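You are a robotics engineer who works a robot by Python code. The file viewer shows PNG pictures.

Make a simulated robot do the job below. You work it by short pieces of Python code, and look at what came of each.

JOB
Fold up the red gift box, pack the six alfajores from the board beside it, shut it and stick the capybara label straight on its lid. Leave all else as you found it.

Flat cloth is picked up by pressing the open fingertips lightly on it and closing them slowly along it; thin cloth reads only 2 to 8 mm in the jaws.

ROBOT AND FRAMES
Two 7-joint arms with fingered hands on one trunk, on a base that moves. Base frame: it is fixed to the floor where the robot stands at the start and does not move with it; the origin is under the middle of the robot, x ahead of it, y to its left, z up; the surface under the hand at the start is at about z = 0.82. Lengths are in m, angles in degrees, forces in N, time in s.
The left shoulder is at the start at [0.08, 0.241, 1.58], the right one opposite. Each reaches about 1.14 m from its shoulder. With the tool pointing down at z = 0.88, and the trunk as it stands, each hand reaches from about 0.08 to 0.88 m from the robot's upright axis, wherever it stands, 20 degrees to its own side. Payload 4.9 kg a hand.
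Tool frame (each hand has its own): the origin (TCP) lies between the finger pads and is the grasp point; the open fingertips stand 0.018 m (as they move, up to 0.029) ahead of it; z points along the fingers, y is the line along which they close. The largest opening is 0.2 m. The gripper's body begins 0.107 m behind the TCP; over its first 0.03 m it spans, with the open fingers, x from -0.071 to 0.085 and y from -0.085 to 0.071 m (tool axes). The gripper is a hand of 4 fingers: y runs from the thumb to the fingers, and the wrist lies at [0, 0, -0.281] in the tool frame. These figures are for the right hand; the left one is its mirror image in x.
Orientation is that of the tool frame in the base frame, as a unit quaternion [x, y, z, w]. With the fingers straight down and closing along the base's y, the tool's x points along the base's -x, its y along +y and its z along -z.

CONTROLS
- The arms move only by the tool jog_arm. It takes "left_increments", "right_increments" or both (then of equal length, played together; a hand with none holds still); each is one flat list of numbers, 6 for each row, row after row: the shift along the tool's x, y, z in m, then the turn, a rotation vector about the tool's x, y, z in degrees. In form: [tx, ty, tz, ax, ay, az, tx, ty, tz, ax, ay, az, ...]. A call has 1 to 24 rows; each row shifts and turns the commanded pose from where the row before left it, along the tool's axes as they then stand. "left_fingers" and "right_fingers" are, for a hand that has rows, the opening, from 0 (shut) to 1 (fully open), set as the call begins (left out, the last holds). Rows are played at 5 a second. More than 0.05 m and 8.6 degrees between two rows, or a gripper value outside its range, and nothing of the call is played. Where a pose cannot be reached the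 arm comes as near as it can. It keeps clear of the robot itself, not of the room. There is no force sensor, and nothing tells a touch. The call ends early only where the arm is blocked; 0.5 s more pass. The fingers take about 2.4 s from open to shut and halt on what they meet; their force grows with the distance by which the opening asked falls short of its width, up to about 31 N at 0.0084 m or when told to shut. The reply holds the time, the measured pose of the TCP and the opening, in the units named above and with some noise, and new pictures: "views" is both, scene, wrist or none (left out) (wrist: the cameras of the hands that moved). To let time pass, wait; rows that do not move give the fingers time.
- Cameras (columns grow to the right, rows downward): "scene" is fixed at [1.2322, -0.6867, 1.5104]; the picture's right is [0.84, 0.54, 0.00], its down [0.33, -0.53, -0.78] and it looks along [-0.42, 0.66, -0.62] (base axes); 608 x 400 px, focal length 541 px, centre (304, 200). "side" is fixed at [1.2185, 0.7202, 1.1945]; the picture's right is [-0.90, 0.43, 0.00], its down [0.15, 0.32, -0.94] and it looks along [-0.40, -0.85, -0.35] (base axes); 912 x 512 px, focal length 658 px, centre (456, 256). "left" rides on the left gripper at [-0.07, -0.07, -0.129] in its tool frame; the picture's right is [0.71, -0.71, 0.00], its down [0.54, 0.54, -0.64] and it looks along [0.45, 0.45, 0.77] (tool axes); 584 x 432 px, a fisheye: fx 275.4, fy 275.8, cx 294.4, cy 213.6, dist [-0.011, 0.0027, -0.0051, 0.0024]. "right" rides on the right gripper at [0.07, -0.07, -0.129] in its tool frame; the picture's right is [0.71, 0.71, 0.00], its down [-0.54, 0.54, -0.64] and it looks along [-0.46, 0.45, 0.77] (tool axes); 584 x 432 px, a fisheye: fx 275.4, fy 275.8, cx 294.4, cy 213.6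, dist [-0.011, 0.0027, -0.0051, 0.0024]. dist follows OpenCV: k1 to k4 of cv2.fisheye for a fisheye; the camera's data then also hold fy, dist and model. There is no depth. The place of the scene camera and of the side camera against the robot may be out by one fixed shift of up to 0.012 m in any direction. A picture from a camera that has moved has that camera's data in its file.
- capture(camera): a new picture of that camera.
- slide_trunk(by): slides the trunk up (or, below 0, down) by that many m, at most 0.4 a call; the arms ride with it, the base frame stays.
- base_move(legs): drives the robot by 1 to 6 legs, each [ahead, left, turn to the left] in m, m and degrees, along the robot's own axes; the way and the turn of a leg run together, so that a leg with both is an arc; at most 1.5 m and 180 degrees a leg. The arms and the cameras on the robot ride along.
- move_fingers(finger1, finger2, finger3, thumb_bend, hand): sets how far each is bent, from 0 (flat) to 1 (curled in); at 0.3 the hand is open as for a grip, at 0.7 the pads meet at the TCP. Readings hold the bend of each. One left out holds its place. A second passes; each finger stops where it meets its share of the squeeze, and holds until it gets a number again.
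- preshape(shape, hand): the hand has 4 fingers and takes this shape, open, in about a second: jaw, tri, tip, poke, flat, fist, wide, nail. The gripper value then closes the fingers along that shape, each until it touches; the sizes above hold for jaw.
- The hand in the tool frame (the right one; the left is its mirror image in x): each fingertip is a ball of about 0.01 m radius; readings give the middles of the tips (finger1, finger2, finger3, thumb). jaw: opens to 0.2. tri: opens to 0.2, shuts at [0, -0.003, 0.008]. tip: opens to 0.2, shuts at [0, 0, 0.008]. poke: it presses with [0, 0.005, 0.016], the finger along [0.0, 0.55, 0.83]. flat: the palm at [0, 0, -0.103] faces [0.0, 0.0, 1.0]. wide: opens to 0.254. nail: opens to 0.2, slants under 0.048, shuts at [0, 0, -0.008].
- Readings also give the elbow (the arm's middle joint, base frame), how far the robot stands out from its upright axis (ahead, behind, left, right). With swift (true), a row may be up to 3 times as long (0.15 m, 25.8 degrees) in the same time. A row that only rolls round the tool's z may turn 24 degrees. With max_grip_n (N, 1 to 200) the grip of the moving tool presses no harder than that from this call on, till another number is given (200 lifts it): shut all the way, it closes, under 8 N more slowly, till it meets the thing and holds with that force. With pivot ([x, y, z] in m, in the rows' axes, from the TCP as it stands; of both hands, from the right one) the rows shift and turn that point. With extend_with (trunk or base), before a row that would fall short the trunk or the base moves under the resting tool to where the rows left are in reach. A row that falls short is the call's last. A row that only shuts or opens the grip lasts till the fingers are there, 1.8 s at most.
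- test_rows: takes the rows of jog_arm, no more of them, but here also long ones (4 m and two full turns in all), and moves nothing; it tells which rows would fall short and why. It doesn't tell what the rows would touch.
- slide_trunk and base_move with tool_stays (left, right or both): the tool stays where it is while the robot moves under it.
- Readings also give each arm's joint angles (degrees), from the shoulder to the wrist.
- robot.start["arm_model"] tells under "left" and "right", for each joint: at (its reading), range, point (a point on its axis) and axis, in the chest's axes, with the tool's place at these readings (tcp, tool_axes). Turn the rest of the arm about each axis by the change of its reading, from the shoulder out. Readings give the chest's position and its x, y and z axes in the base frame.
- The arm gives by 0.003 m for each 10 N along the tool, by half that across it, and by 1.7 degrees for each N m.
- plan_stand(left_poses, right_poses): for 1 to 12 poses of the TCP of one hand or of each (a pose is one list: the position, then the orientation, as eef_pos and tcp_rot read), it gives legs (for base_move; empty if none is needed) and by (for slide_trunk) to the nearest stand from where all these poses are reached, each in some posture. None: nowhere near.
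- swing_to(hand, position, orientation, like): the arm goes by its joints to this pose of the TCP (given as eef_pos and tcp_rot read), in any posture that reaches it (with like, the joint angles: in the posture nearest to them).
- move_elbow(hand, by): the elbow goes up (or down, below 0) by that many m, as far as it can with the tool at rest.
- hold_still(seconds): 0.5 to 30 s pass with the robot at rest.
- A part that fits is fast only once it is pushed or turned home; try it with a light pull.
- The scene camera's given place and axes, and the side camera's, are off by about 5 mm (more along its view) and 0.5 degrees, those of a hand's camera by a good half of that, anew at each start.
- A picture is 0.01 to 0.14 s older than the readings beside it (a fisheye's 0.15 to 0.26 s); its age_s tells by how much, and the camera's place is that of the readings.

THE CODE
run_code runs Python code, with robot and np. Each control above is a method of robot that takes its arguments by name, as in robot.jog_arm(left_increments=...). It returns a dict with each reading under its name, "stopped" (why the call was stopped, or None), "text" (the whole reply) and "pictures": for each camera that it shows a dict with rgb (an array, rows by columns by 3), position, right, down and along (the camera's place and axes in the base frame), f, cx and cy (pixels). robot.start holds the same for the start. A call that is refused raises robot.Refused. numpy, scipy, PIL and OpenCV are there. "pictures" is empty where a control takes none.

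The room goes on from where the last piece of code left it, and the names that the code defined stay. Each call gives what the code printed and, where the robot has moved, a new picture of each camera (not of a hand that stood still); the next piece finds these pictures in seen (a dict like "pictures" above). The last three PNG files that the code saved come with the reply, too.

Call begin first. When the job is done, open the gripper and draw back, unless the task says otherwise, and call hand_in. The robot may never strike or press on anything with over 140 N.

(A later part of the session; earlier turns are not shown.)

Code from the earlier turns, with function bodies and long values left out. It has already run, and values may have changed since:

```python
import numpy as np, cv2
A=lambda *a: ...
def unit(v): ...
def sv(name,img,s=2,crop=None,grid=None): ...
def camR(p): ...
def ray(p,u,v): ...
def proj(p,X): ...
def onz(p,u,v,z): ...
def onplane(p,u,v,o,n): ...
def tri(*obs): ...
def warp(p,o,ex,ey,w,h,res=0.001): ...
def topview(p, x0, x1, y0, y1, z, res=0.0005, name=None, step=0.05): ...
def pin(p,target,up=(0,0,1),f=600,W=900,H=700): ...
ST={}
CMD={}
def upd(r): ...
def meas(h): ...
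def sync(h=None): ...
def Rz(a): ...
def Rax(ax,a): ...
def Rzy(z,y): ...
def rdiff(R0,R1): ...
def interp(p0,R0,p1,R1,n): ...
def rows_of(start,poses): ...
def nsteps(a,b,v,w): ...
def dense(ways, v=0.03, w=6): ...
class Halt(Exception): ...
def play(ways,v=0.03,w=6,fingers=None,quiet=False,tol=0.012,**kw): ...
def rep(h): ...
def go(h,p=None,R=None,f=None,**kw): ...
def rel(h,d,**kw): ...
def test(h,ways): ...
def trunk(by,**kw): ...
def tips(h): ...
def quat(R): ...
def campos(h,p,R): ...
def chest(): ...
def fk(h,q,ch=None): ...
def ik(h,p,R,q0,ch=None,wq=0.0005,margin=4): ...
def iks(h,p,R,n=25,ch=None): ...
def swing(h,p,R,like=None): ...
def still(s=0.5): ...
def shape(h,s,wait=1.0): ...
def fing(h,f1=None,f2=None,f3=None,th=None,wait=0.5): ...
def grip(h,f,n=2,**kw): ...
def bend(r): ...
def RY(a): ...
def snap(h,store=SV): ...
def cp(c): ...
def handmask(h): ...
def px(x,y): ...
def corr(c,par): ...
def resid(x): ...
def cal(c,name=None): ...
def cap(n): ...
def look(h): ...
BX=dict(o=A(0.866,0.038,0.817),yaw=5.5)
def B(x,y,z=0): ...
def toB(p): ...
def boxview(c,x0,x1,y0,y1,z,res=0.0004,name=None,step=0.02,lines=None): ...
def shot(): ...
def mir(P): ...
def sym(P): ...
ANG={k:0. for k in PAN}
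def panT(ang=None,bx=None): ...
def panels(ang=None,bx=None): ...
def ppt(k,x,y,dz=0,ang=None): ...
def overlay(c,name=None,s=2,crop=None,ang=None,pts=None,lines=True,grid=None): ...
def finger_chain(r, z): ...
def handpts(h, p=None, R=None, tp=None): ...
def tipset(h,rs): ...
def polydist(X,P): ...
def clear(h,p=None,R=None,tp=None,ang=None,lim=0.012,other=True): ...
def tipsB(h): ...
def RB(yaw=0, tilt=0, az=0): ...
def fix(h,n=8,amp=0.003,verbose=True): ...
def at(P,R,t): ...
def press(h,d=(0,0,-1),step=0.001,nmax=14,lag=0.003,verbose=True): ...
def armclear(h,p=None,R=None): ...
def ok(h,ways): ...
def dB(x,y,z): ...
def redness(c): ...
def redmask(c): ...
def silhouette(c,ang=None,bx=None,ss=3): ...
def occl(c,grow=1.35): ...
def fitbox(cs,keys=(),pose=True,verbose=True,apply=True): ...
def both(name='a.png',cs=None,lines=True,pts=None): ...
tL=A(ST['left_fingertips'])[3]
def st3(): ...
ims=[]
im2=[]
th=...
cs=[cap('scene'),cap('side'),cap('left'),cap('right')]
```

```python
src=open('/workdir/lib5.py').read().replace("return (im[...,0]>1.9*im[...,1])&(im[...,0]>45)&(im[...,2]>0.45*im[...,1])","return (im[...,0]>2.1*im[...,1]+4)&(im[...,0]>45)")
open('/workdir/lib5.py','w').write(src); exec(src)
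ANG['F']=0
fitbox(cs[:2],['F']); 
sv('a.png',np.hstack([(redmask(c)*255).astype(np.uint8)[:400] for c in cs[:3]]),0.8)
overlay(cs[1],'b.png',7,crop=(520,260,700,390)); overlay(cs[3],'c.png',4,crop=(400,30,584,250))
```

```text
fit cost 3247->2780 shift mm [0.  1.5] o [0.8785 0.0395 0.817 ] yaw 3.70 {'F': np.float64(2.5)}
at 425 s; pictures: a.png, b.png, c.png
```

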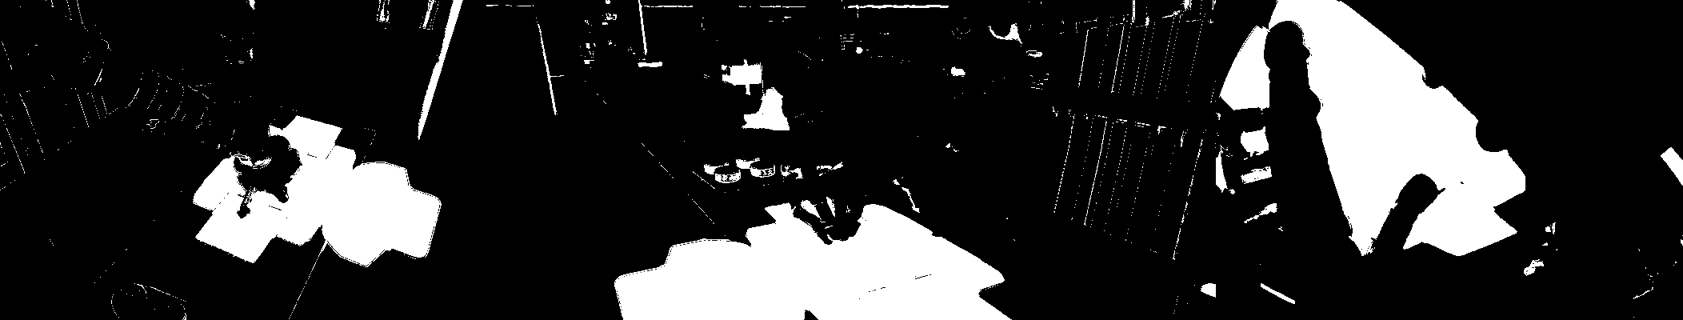

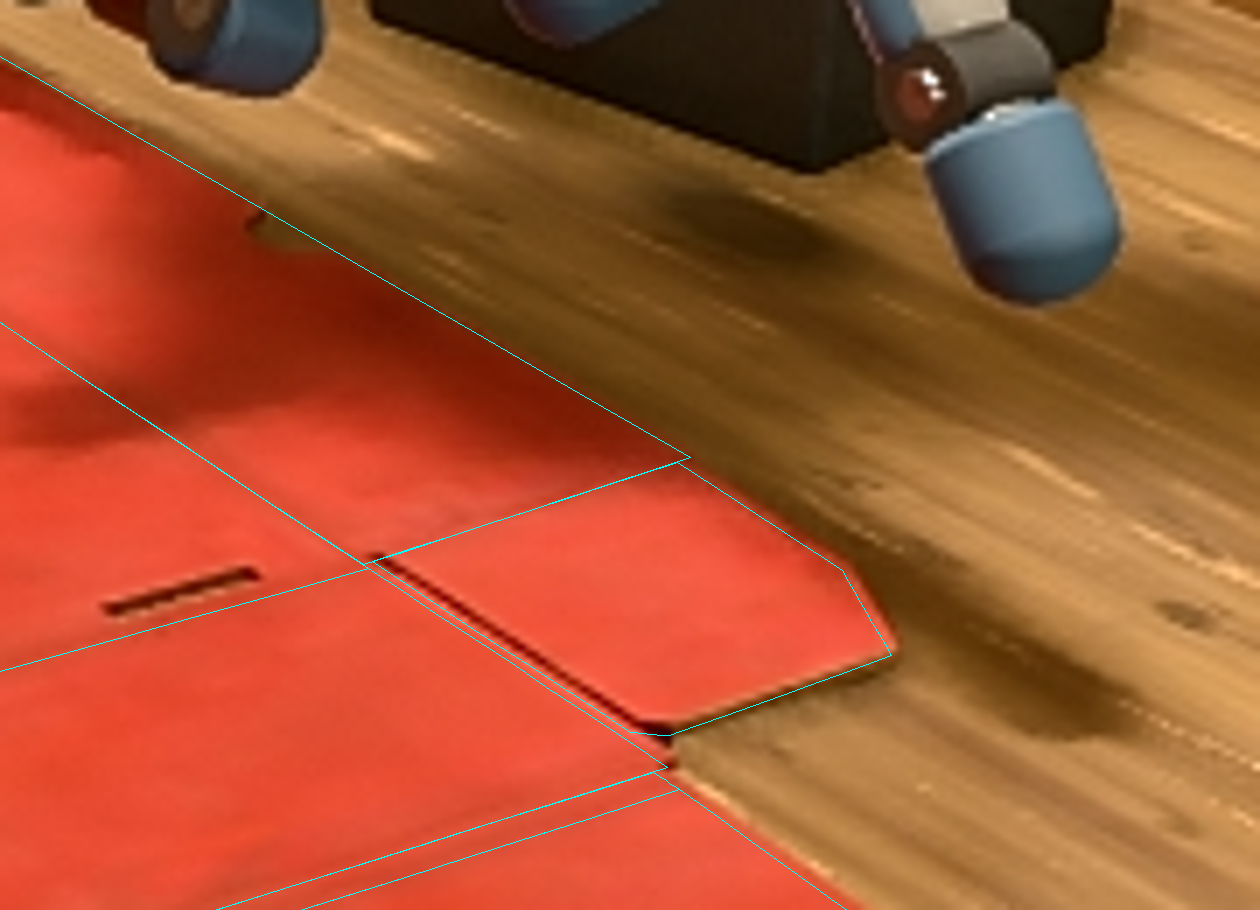

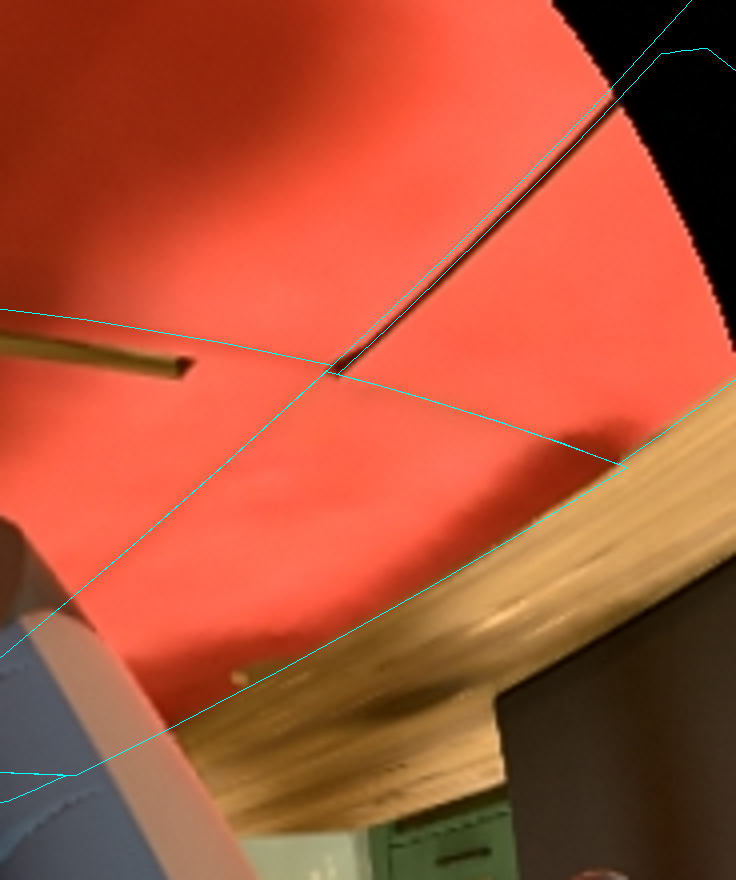

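```python
rel('right',[0,0,-0.003])
RL=RB(270,3,180)
pL=at(B(-0.166,0.025,0.016),RL,tL)
print(clear('left',pL,RL))
play({'left':[(pL+[0,0,0.03],RL),(pL,RL)]},v=0.02)
press('left',lag=0.0012)
ims=[];im2=[]
def rec():
    ims.append(cap('left')['rgb'][60:280,180:440]); im2.append(cap('side')['rgb'][250:370,520:680])
def show(n=6):
    idx=np.linspace(0,len(ims)-1,n).round().astype(int)
    sv('a.png',np.vstack([np.hstack([ims[i] for i in idx[:3]]),np.hstack([ims[i] for i in idx[3:]])]),2)
    sv('b.png',np.vstack([np.hstack([im2[i] for i in idx[:3]]),np.hstack([im2[i] for i in idx[3:]])]),3.5)
for i in range(7):
    rel('left',dB(0.002,0,0),v=0.002,quiet=True); still(); st3(); rec()
show()
```

```text
right t 425.6 p [ 0.8995 -0.0109  0.8455] err mm [ 3.3 -1.   4. ] rot 0.3 gap 0.0116 q [39.3, 38.7, -106.0, 57.5, 90.0, -39.4, -125.4]
{'F': (6.8, 25), 'FL': (7.4, 38), 'FR': (6.9, 12), 'table': (6.0, 51)}
left t 426.9 p [0.7461 0.0562 0.8257] err mm [ 1.   0.4 -1.2] rot 0.1 gap 0.0486 q [60.2, 21.0, -117.5, 81.9, 16.7, -70.8, 51.8]
left lags [ 0.1 -0.4  0.1  0.3  1.1] tips [[-131.2, -119.6, 17.8], [-96.8, 24.5, 16.0], [-131.0, 171.1, 17.8], [-163.2, 25.0, 12.7]]
[-0.5 -0.1  1.9] [-164.8   24.6   12.2] [-0.0002, -0.034, -0.007] [-97.9  23.9  16.8]
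[ 0.4 -1.3  1.4] [-160.9   23.5   11.8] [0.0, -0.033, -0.0071] [-93.9  23.1  16.2]
[-0.6 -0.3  2.7] [-160.4   24.    12.8] [-0.0006, -0.0335, -0.0068] [-92.9  24.2  17.5]
[-0.4 -0.7  2.1] [-158.3   23.5   12.2] [-0.0006, -0.0335, -0.0068] [-90.7  23.7  16.9]
[-1.2 -0.9  3.6] [-156.1   23.4   13.7] [-0.0006, -0.0326, -0.0068] [-89.4  23.5  18.4]
[-1.7 -1.2  3.1] [-154.6   23.1   13.3] [-0.0006, -0.0326, -0.0068] [-87.9  23.2  17.9]
[-1.6 -0.7  3.6] [-154.    24.    13.8] [-0.0002, -0.034, -0.0069] [-85.9  23.8  18.4]
at 442 s; pictures: scene, left, side, a.png, b.png
```

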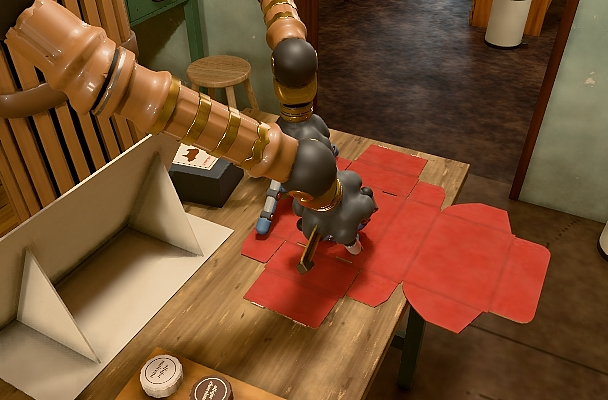

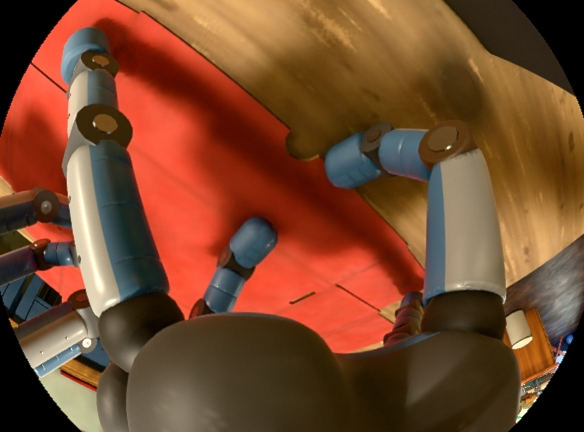

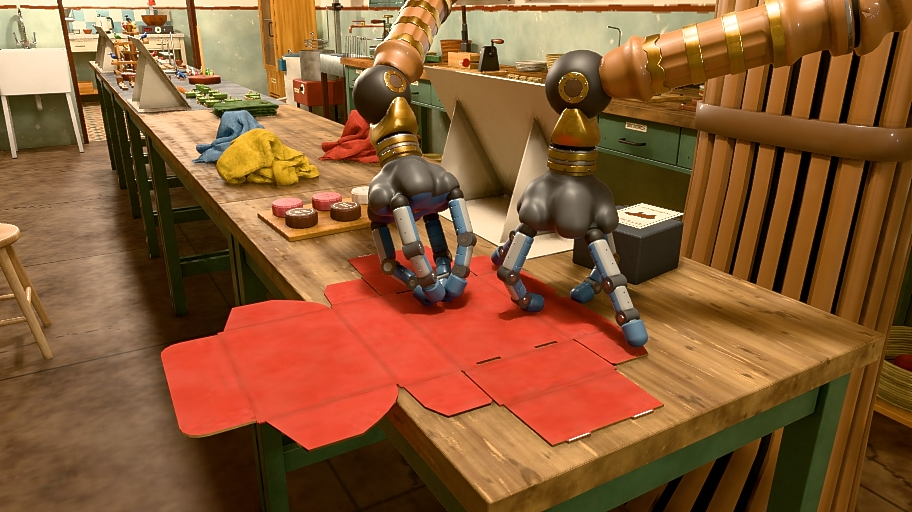

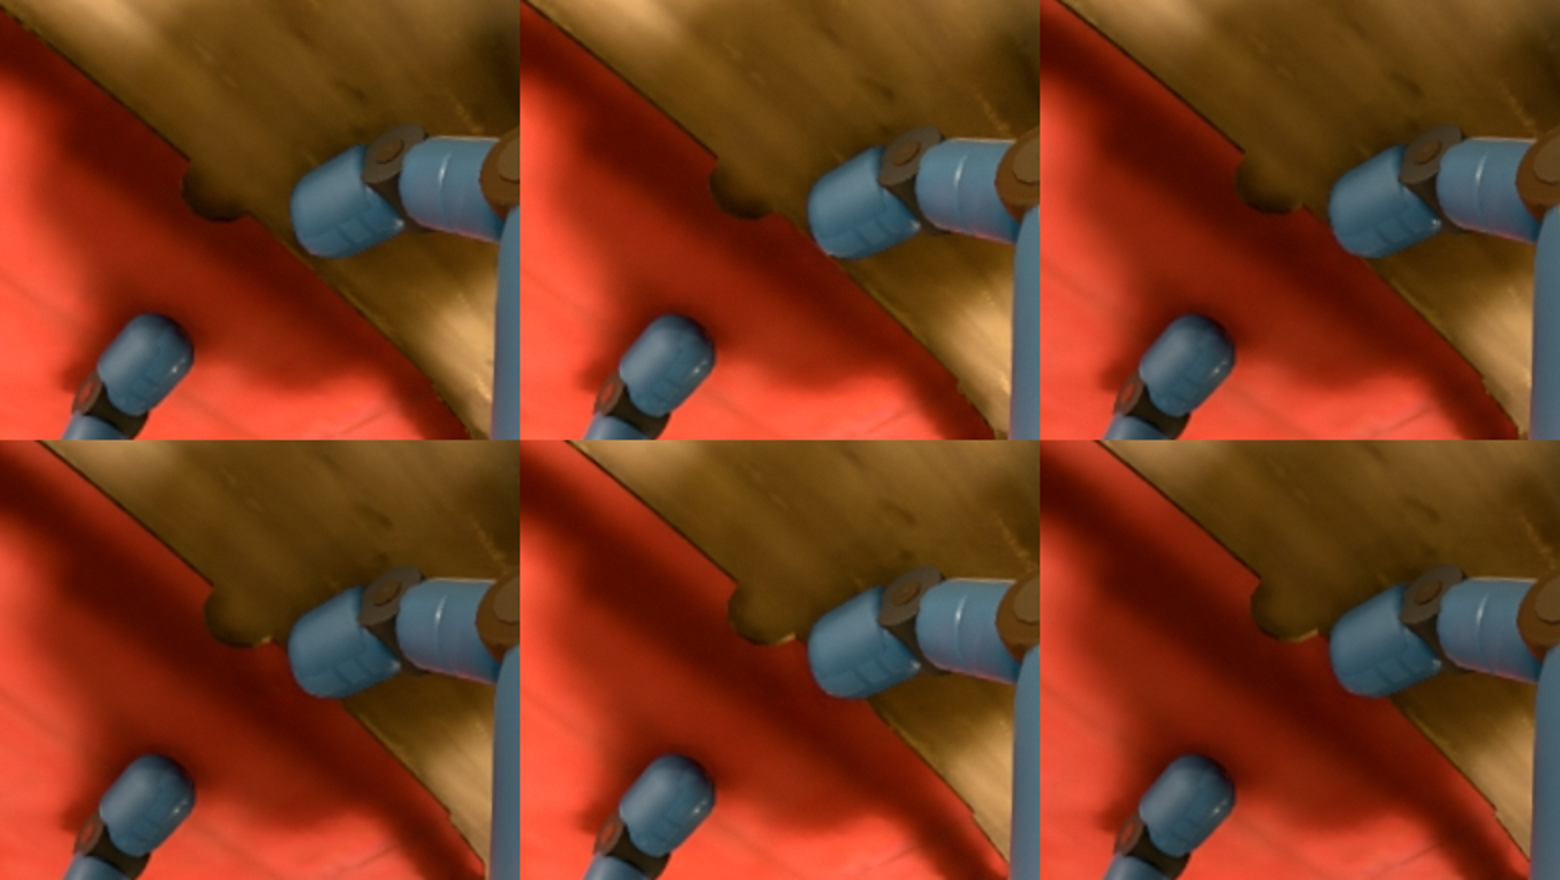

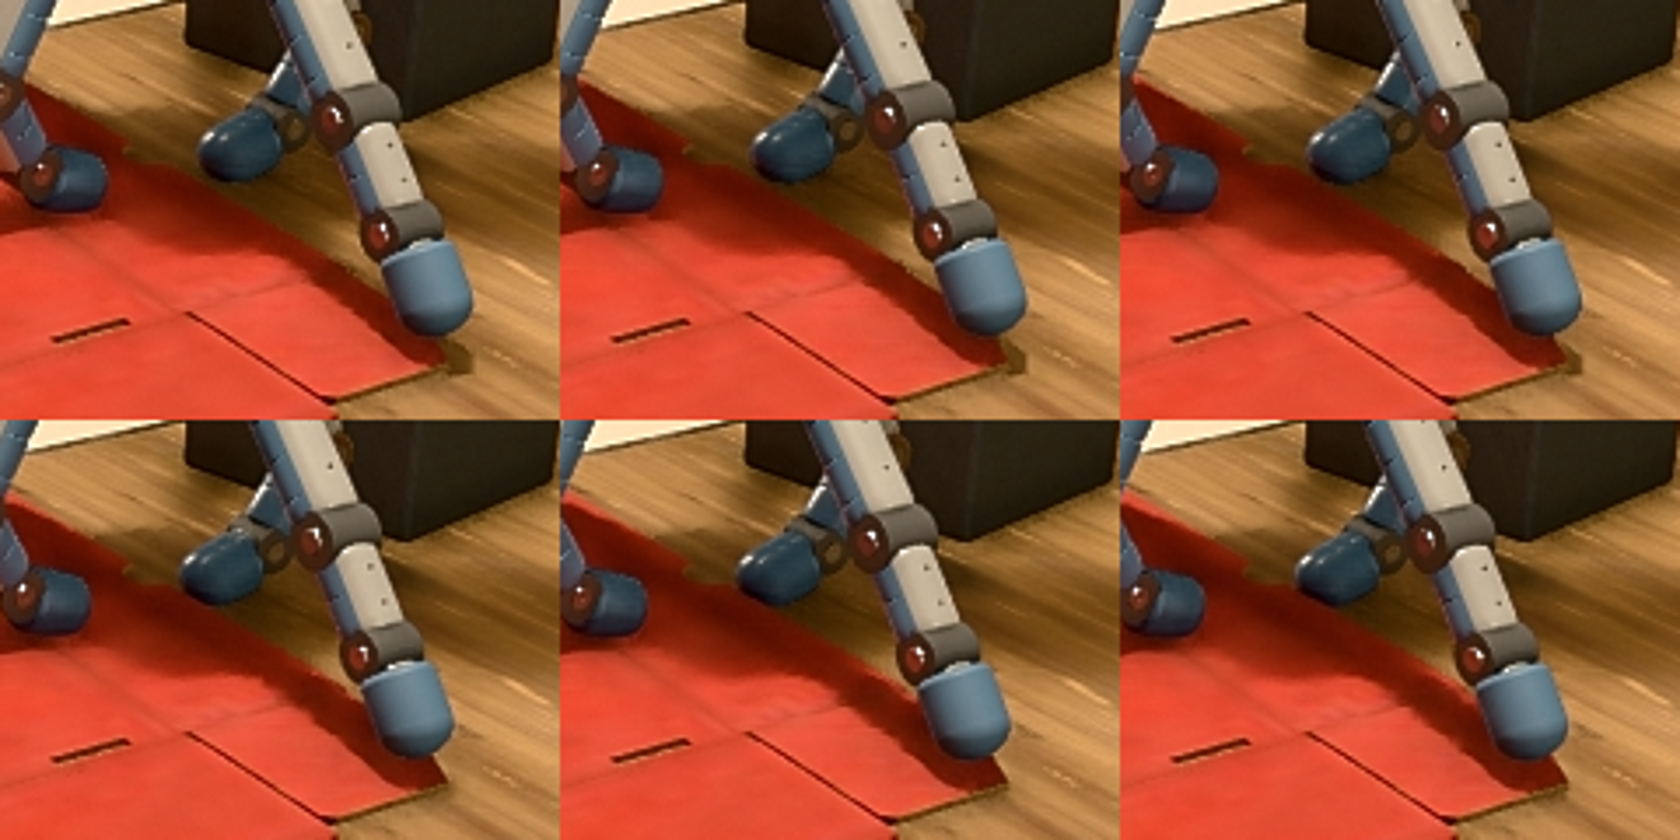

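```python
ims=[];im2=[]
for d in [(0.003,0,0.002),(0.002,0,0.002),(0.001,0,0.002),(0.001,0,0.002),(0.001,0,0.002),(0.001,0,0.002),(0.001,0,0.002),(0.001,0,0.002)]:
    rel('left',dB(*d),v=0.002,quiet=True); still(); st3(); rec()
show()
```

```text
[-2.1 -0.5  2.1] [-152.6   25.3   13.5] [0.0009, -0.0352, -0.006] [-83.3  23.9  18.8]
[-2.1 -0.1  0.6] [-149.6   24.6   13.3] [-0.0002, -0.0343, -0.0054] [-81.3  24.2  19.3]
[-3.  -1.1  0.6] [-149.6   24.3   14.2] [0.0004, -0.0343, -0.0044] [-81.3  23.3  21.4]
[-1.4  1.  -1. ] [-147.6   25.6   14.8] [-0.0003, -0.035, -0.0046] [-78.7  25.4  21.9]
[-1.1  0.4 -0.7] [-146.4   25.1   15.5] [-0.0002, -0.0351, -0.003] [-77.4  24.8  24.2]
[-2.6 -0.5 -0.1] [-146.8   24.3   18.1] [-0.0002, -0.0351, -0.003] [-77.9  23.9  26.8]
[-3.   0.6 -1.5] [-146.3   25.3   18.7] [-0.0002, -0.0351, -0.003] [-77.3  25.   27.4]
[-1.5  0.  -0.1] [-143.1   25.2   21. ] [0.0002, -0.0346, -0.0019] [-74.8  24.4  30.8]
at 453 s; pictures: scene, left, side, a.png, b.png
```

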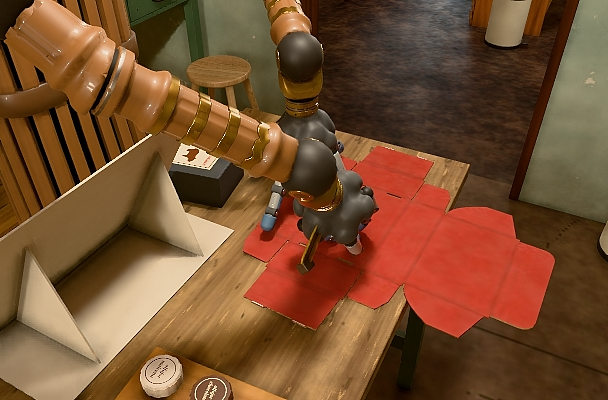

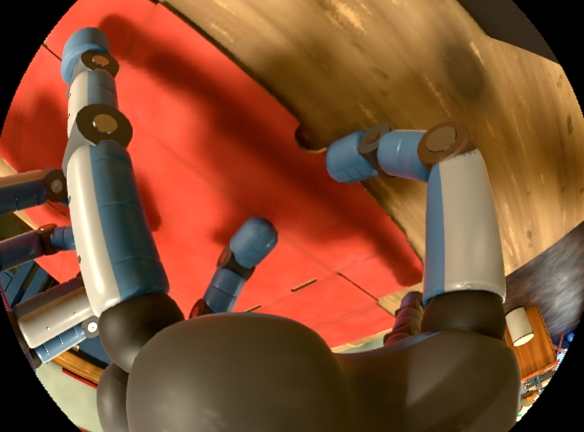

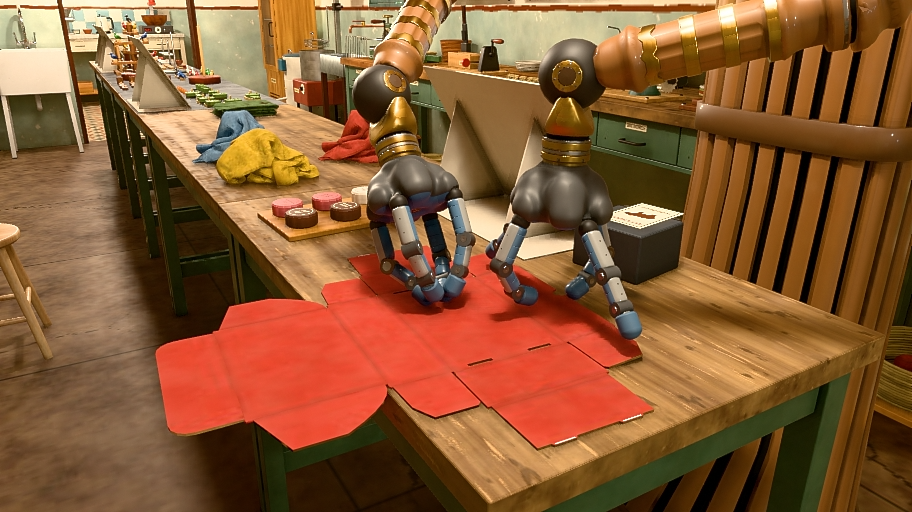

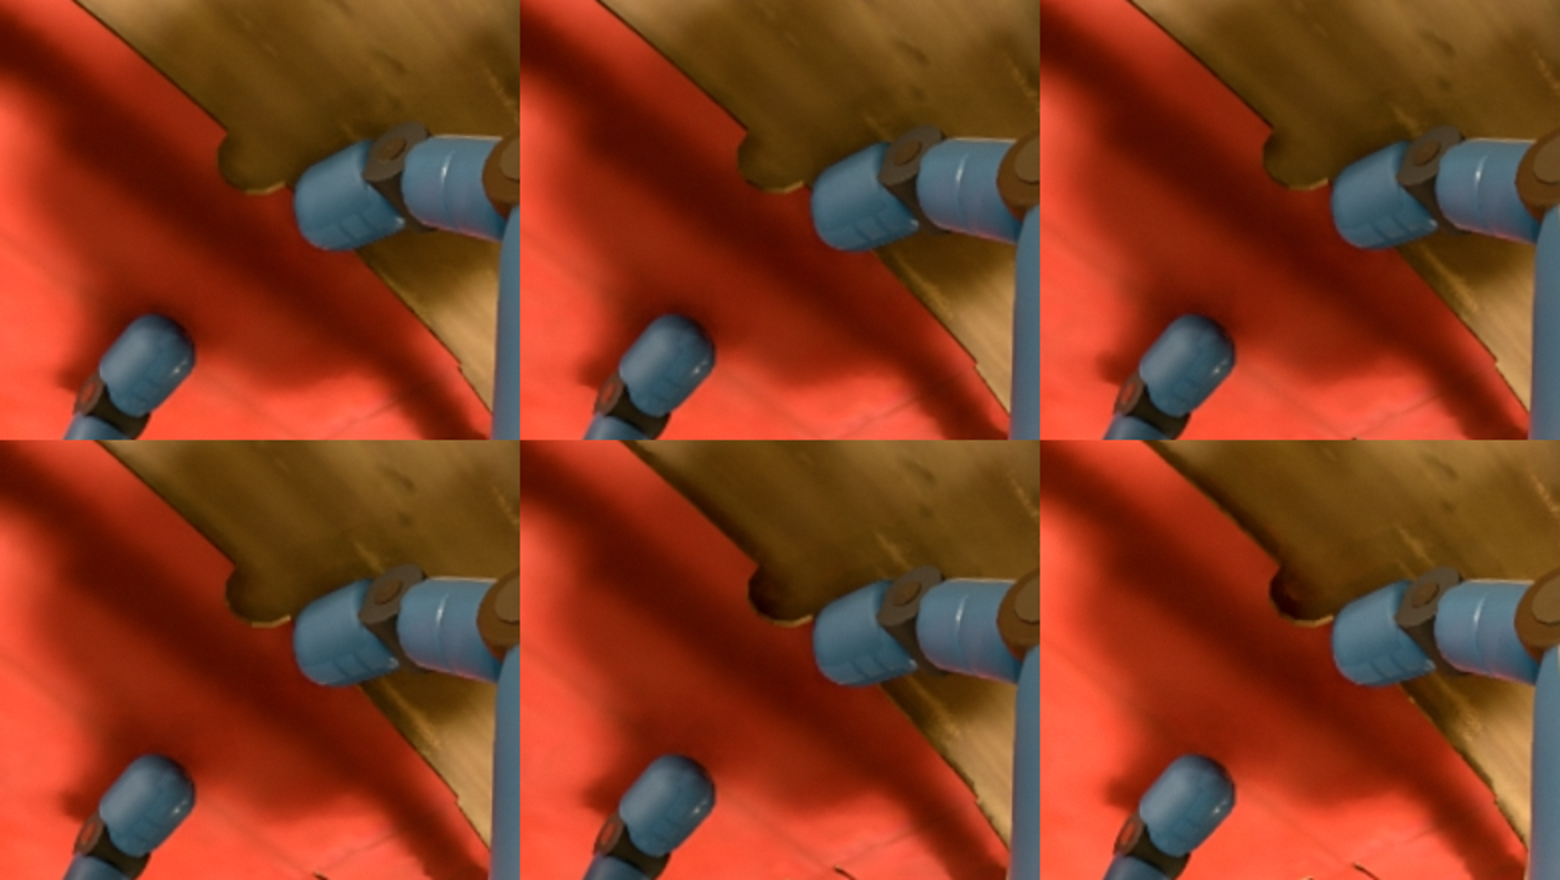

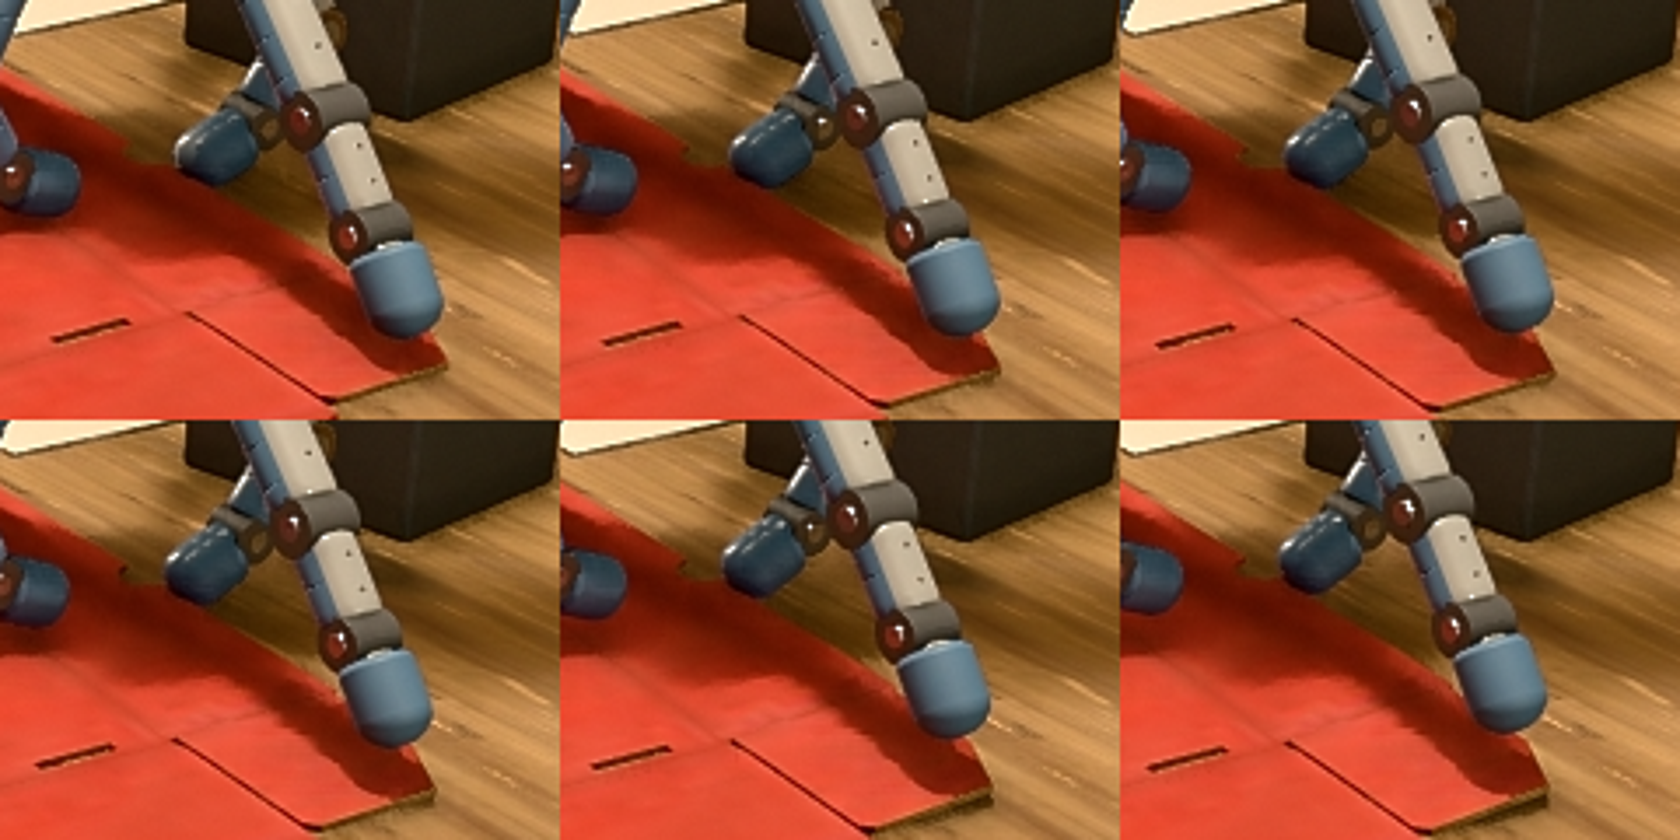

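```python
ims=[];im2=[]
for i in range(9):
    rel('left',dB(0.0008+0.00008*i,0,0.0022),v=0.0013,quiet=True); still(); st3(); rec()
    if ST['left_fingertips'][3][2]<-0.007: print('released'); break
show()
```

```text
[-0.8 -0.3 -0.2] [-142.1   24.7   24.4] [-0.0001, -0.035, -0.0032] [-73.3  24.   32.9]
[-1.   1.  -0.4] [-141.5   25.8   26.3] [-0.0001, -0.035, -0.0032] [-72.6  25.4  35. ]
[ 1.4  0.2 -0.3] [-137.5   24.2   33.1] [-0.0008, -0.0341, -0.0078] [-69.3  24.7  37.4]
released
at 457 s; pictures: scene, left, side, a.png, b.png
```

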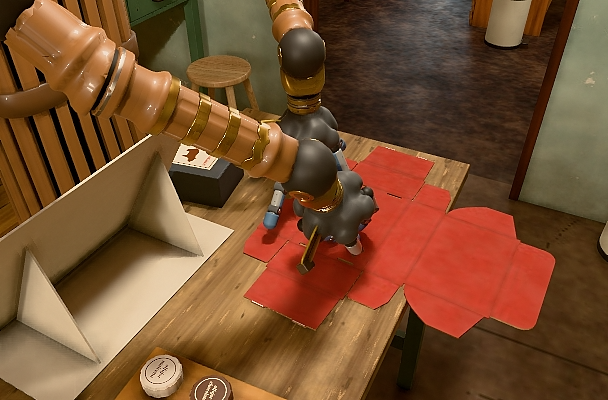

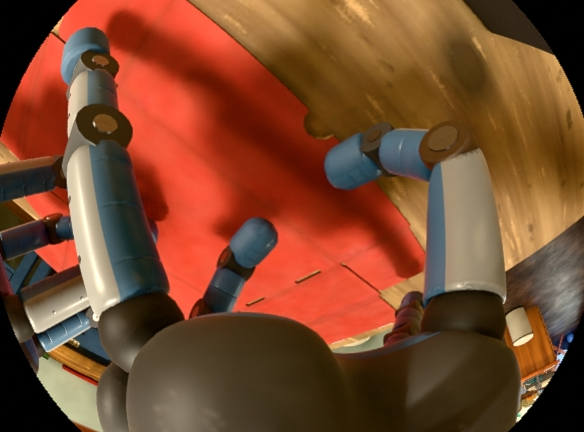

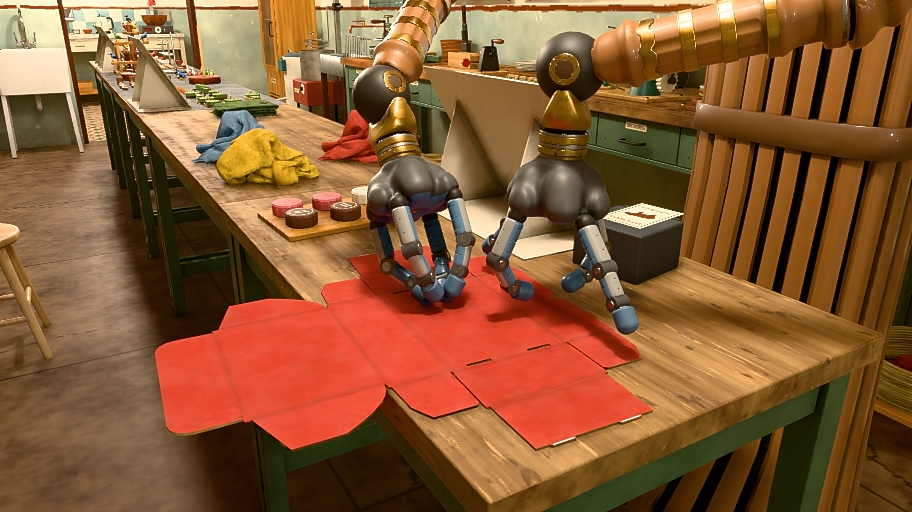

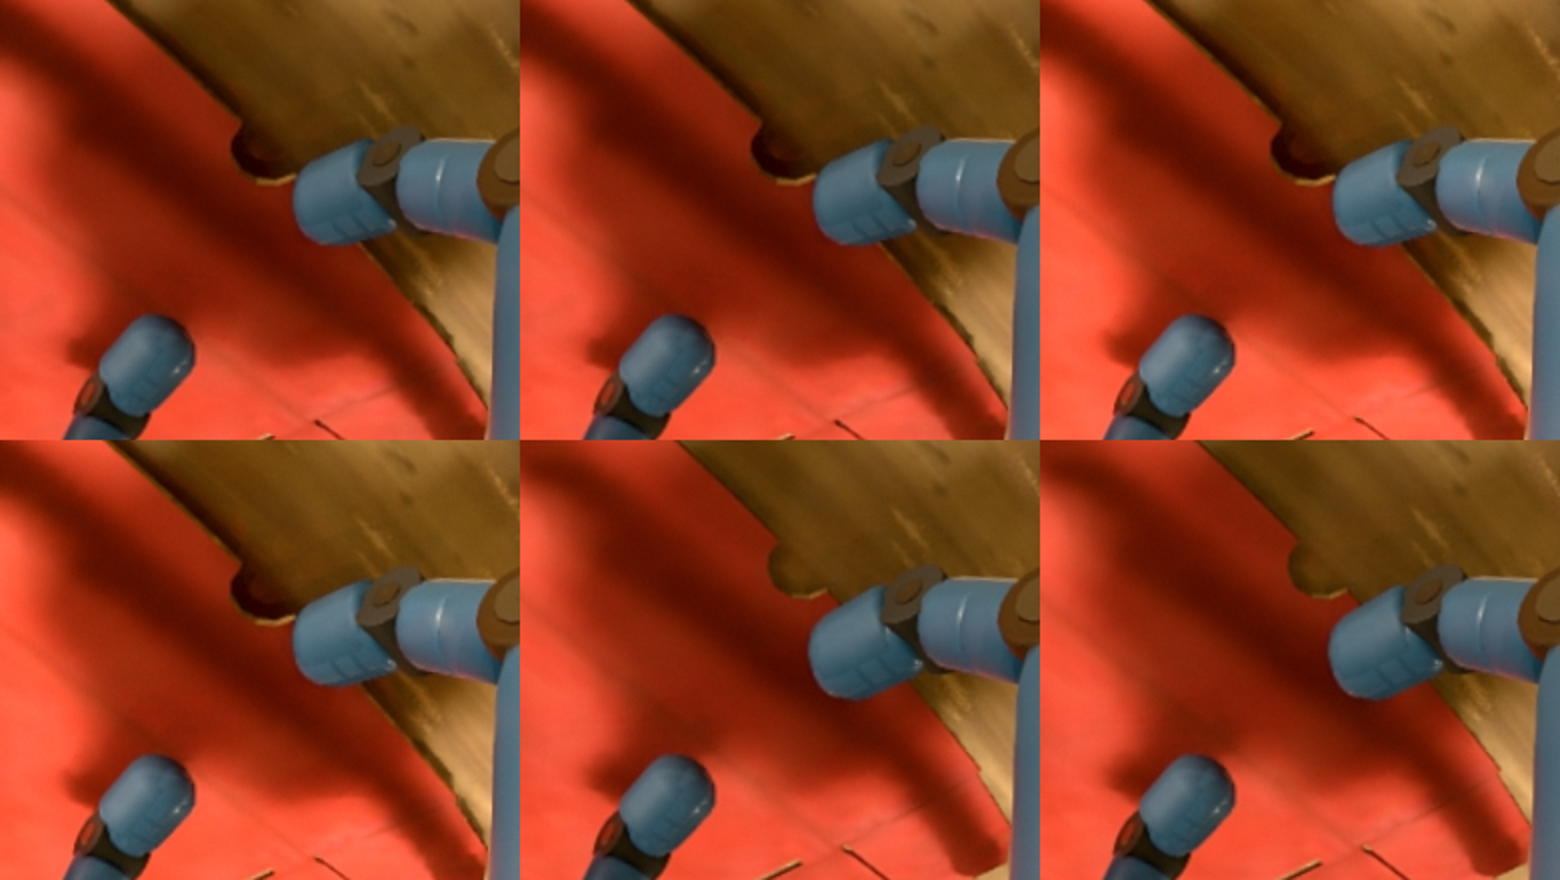

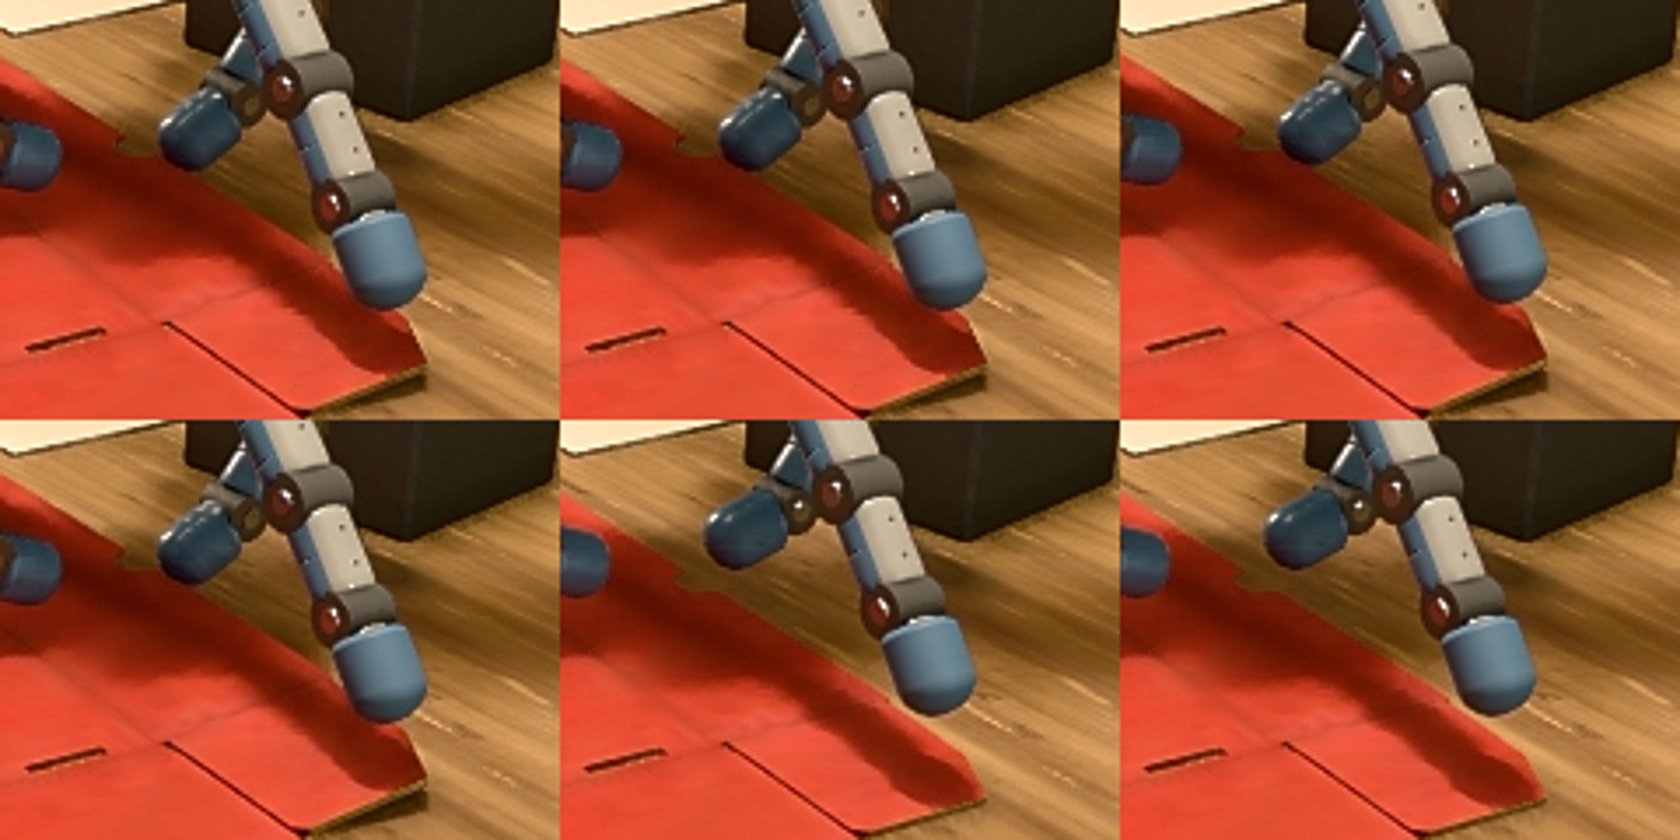

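```python
TB=dict(o=A(0.8715,0.0385,0.817),yaw=5.5)
def T(x,y,z=0): return TB['o']+Rz(TB['yaw'])@A(x,y,z)
def toT(p): return (A(p)-TB['o'])@Rz(TB['yaw'])
play({'left':[(CMD['left'][0]+[0,0,0.06],None),(T(-0.15,0.25,0.2),RB(270))]})
rel('right',[0,0,0.02],v=0.01); go('right',B(0.03,-0.06,0.2),RB(0))
still(); ANG['F']=2; cs=[cap('scene'),cap('side')]; fitbox(cs,['F']); both('a.png',cs); print(toT(BX['o']))
shape('left','poke',2.5); print(ST['left_fingertips'])
fing('right',f1=bend(0.018),f3=bend(0.018),f2=bend(0.06),th=bend(0.06),wait=1.5); print(ST['right_fingertips'])
```

```text
left t 460.0 p [0.7013 0.2707 1.0156] err mm [ 3.1 -2.3 -1.4] rot 0.2 gap 0.0485 q [87.7, 48.1, -128.9, 117.9, 35.4, -84.0, 46.7]
right t 460.9 p [ 0.8982 -0.01    0.8631] err mm [ 2.  -0.1  1.6] rot 0.2 gap 0.0122 q [41.5, 40.0, -107.8, 61.8, 87.6, -40.1, -121.1]
right t 464.0 p [ 0.9137 -0.0175  1.0186] err mm [1.4 0.9 1.6] rot 0.2 gap 0.0124 q [31.2, 54.5, -105.4, 88.0, 53.4, -76.3, -21.7]
fit cost 9219->3039 shift mm [7.5 0.5] o [0.886 0.04  0.817] yaw 1.90 {'F': np.float64(1.0)}
[0.0146 0.0001 0.    ]
[[-0.0336, 0.0003, -0.0392], [-0.0002, 0.0342, -0.0397], [0.0344, -0.0006, -0.0383], [-0.0003, -0.0001, 0.0079]]
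[[0.0189, 0.0001, 0.0088], [-0.0002, 0.0594, 0.0075], [-0.0199, 0.0, 0.008], [0.0005, -0.0597, 0.0076]]
at 471 s; pictures: scene, right, left, side, a.png
```

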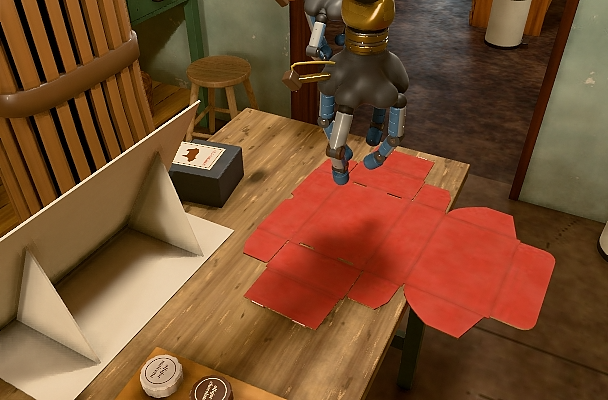

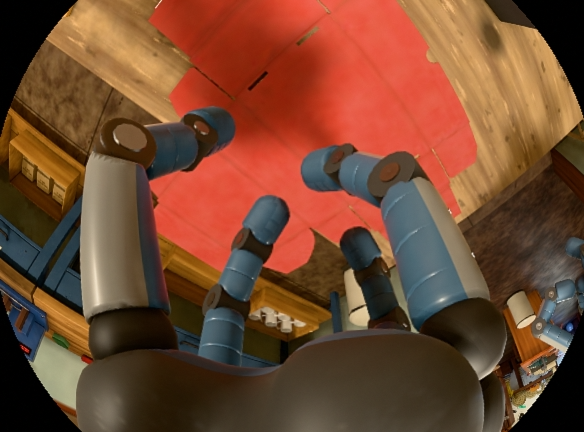

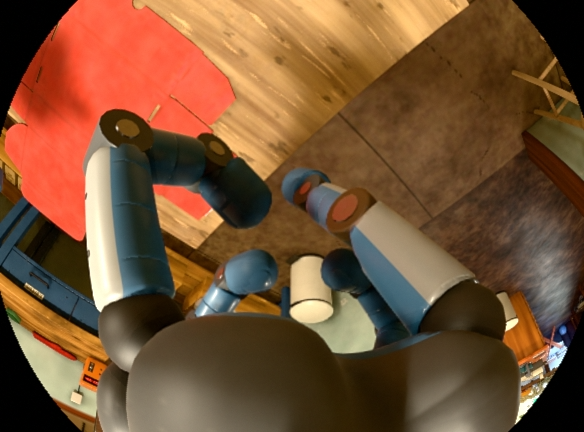

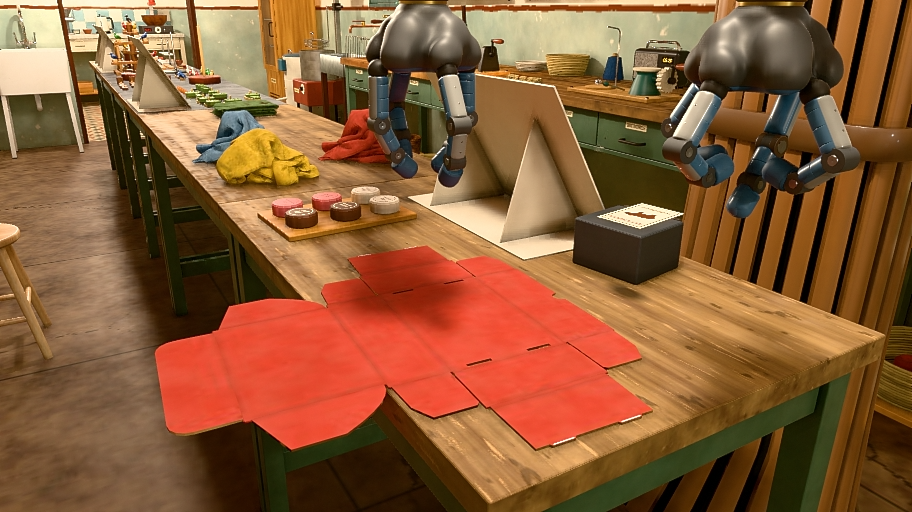

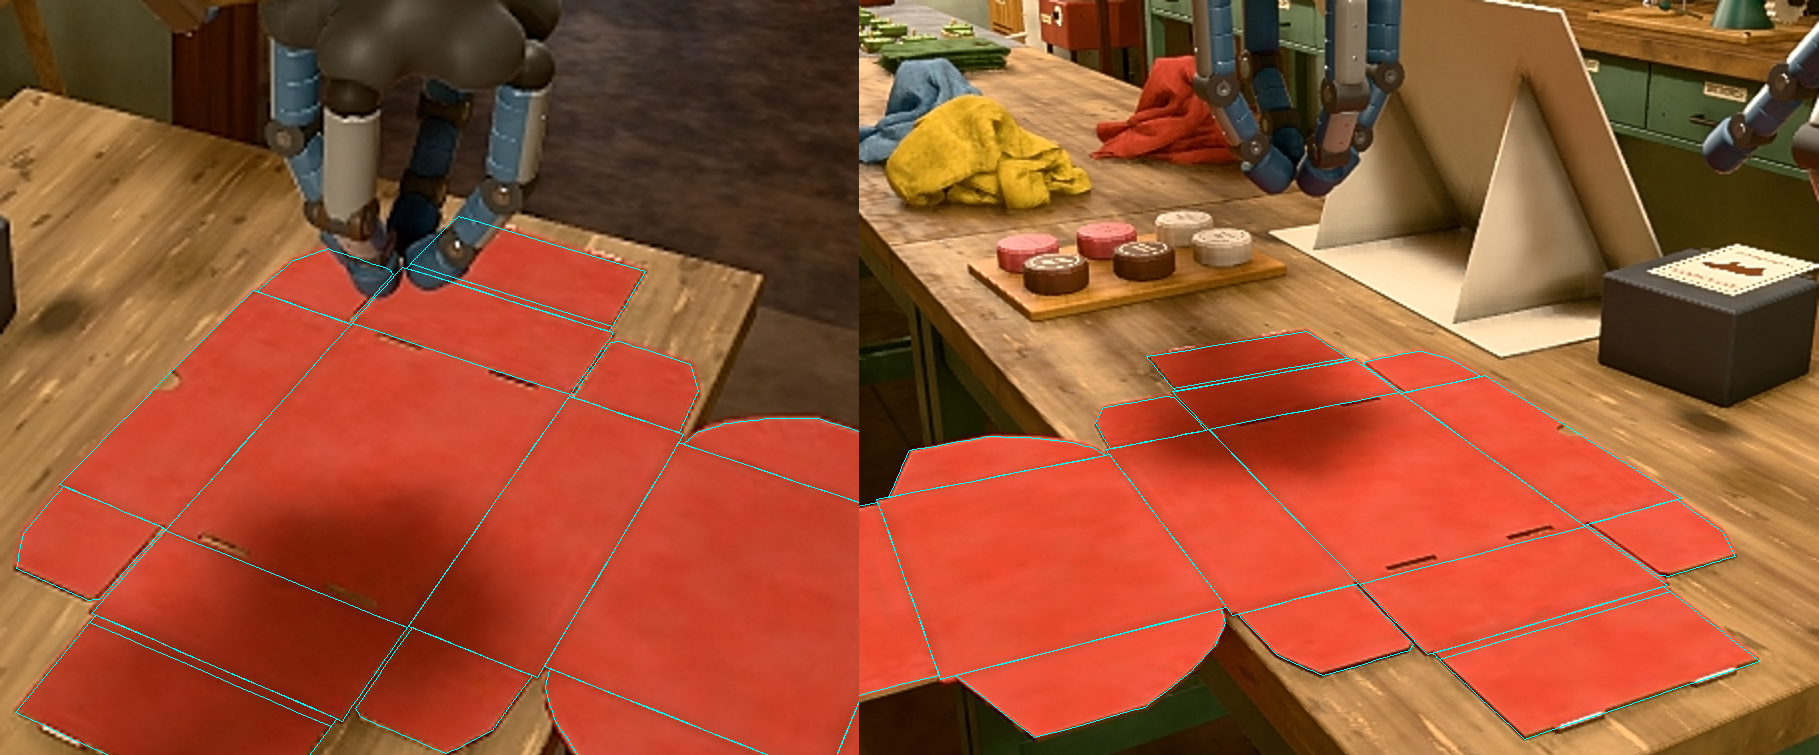

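```python
go('left',T(-0.2,0.40,0.15),RB(270,20,180))
go('right',B(0.035,-0.04,0.06),RB(0)); fix(['left','right'],8)
go('right',B(0.035,-0.04,0.030),RB(0))
press('right',lag=0.002)
def slide(h,o,yaw,v=0.015,w=3):
    G=Rz(yaw-BX['yaw']); p,R=CMD[h]; o=A(o[0],o[1],BX['o'][2])
    ok(h,[(o+G@(p-BX['o']),G@R)])
    go(h,o+G@(p-BX['o']),G@R,v=v,w=w); BX.update(o=o,yaw=yaw)
slide('right',T(0.005,0.1),4.0); still()
cs=[cap('scene'),cap('side')]; fitbox(cs); both('a.png',cs); print(toT(BX['o']))
```

```text
left t 473.1 p [0.6369 0.4204 0.9637] err mm [ 2.8  2.9 -3.3] rot 0.7 gap 0.0 q [106.5, 64.3, -146.8, 114.9, 19.3, -44.5, 44.0]
right t 475.1 p [ 0.9254 -0.0004  0.8764] err mm [ 3.1 -1.6 -0.6] rot 0.3 gap 0.0474 q [19.6, 45.8, -102.5, 62.0, 51.9, -62.1, -29.1]
fix left [6.9 0.7 1. ] [-0.11  0.21  1.45] sd [2.4 0.5 1.3] [0.11 0.09 0.65]
fix right [ 0.6 -0.7 -0.4] [ 0.   -0.17 -0.02] sd [0.9 0.8 0.7] [0.13 0.1  0.18]
right t 486.8 p [0.9233 0.0033 0.8456] err mm [ 1.   2.1 -1.4] rot 0.5 gap 0.0474 q [15.4, 44.2, -100.8, 54.6, 53.6, -58.5, -31.9]
right lags [-0.2 -0.1 -0.5 -0.8  0.4  2.3  3.2] tips [[14.8, -37.8, 18.8], [35.9, 23.1, 17.6], [52.7, -39.9, 18.2], [36.0, -94.7, 17.8]]
right t 495.8 p [0.9045 0.1051 0.8427] err mm [-0.1  4.   2.7] rot 0.2 gap 0.0483 q [-3.0, 44.9, -93.5, 42.5, 57.6, -56.4, -31.4]
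fit cost 67216->2640 shift mm [ 19. -98.] o [0.8859 0.0405 0.817 ] yaw 1.90 {}
[0.0145 0.0006 0.    ]
at 496 s; pictures: scene, right, left, side, a.png
```

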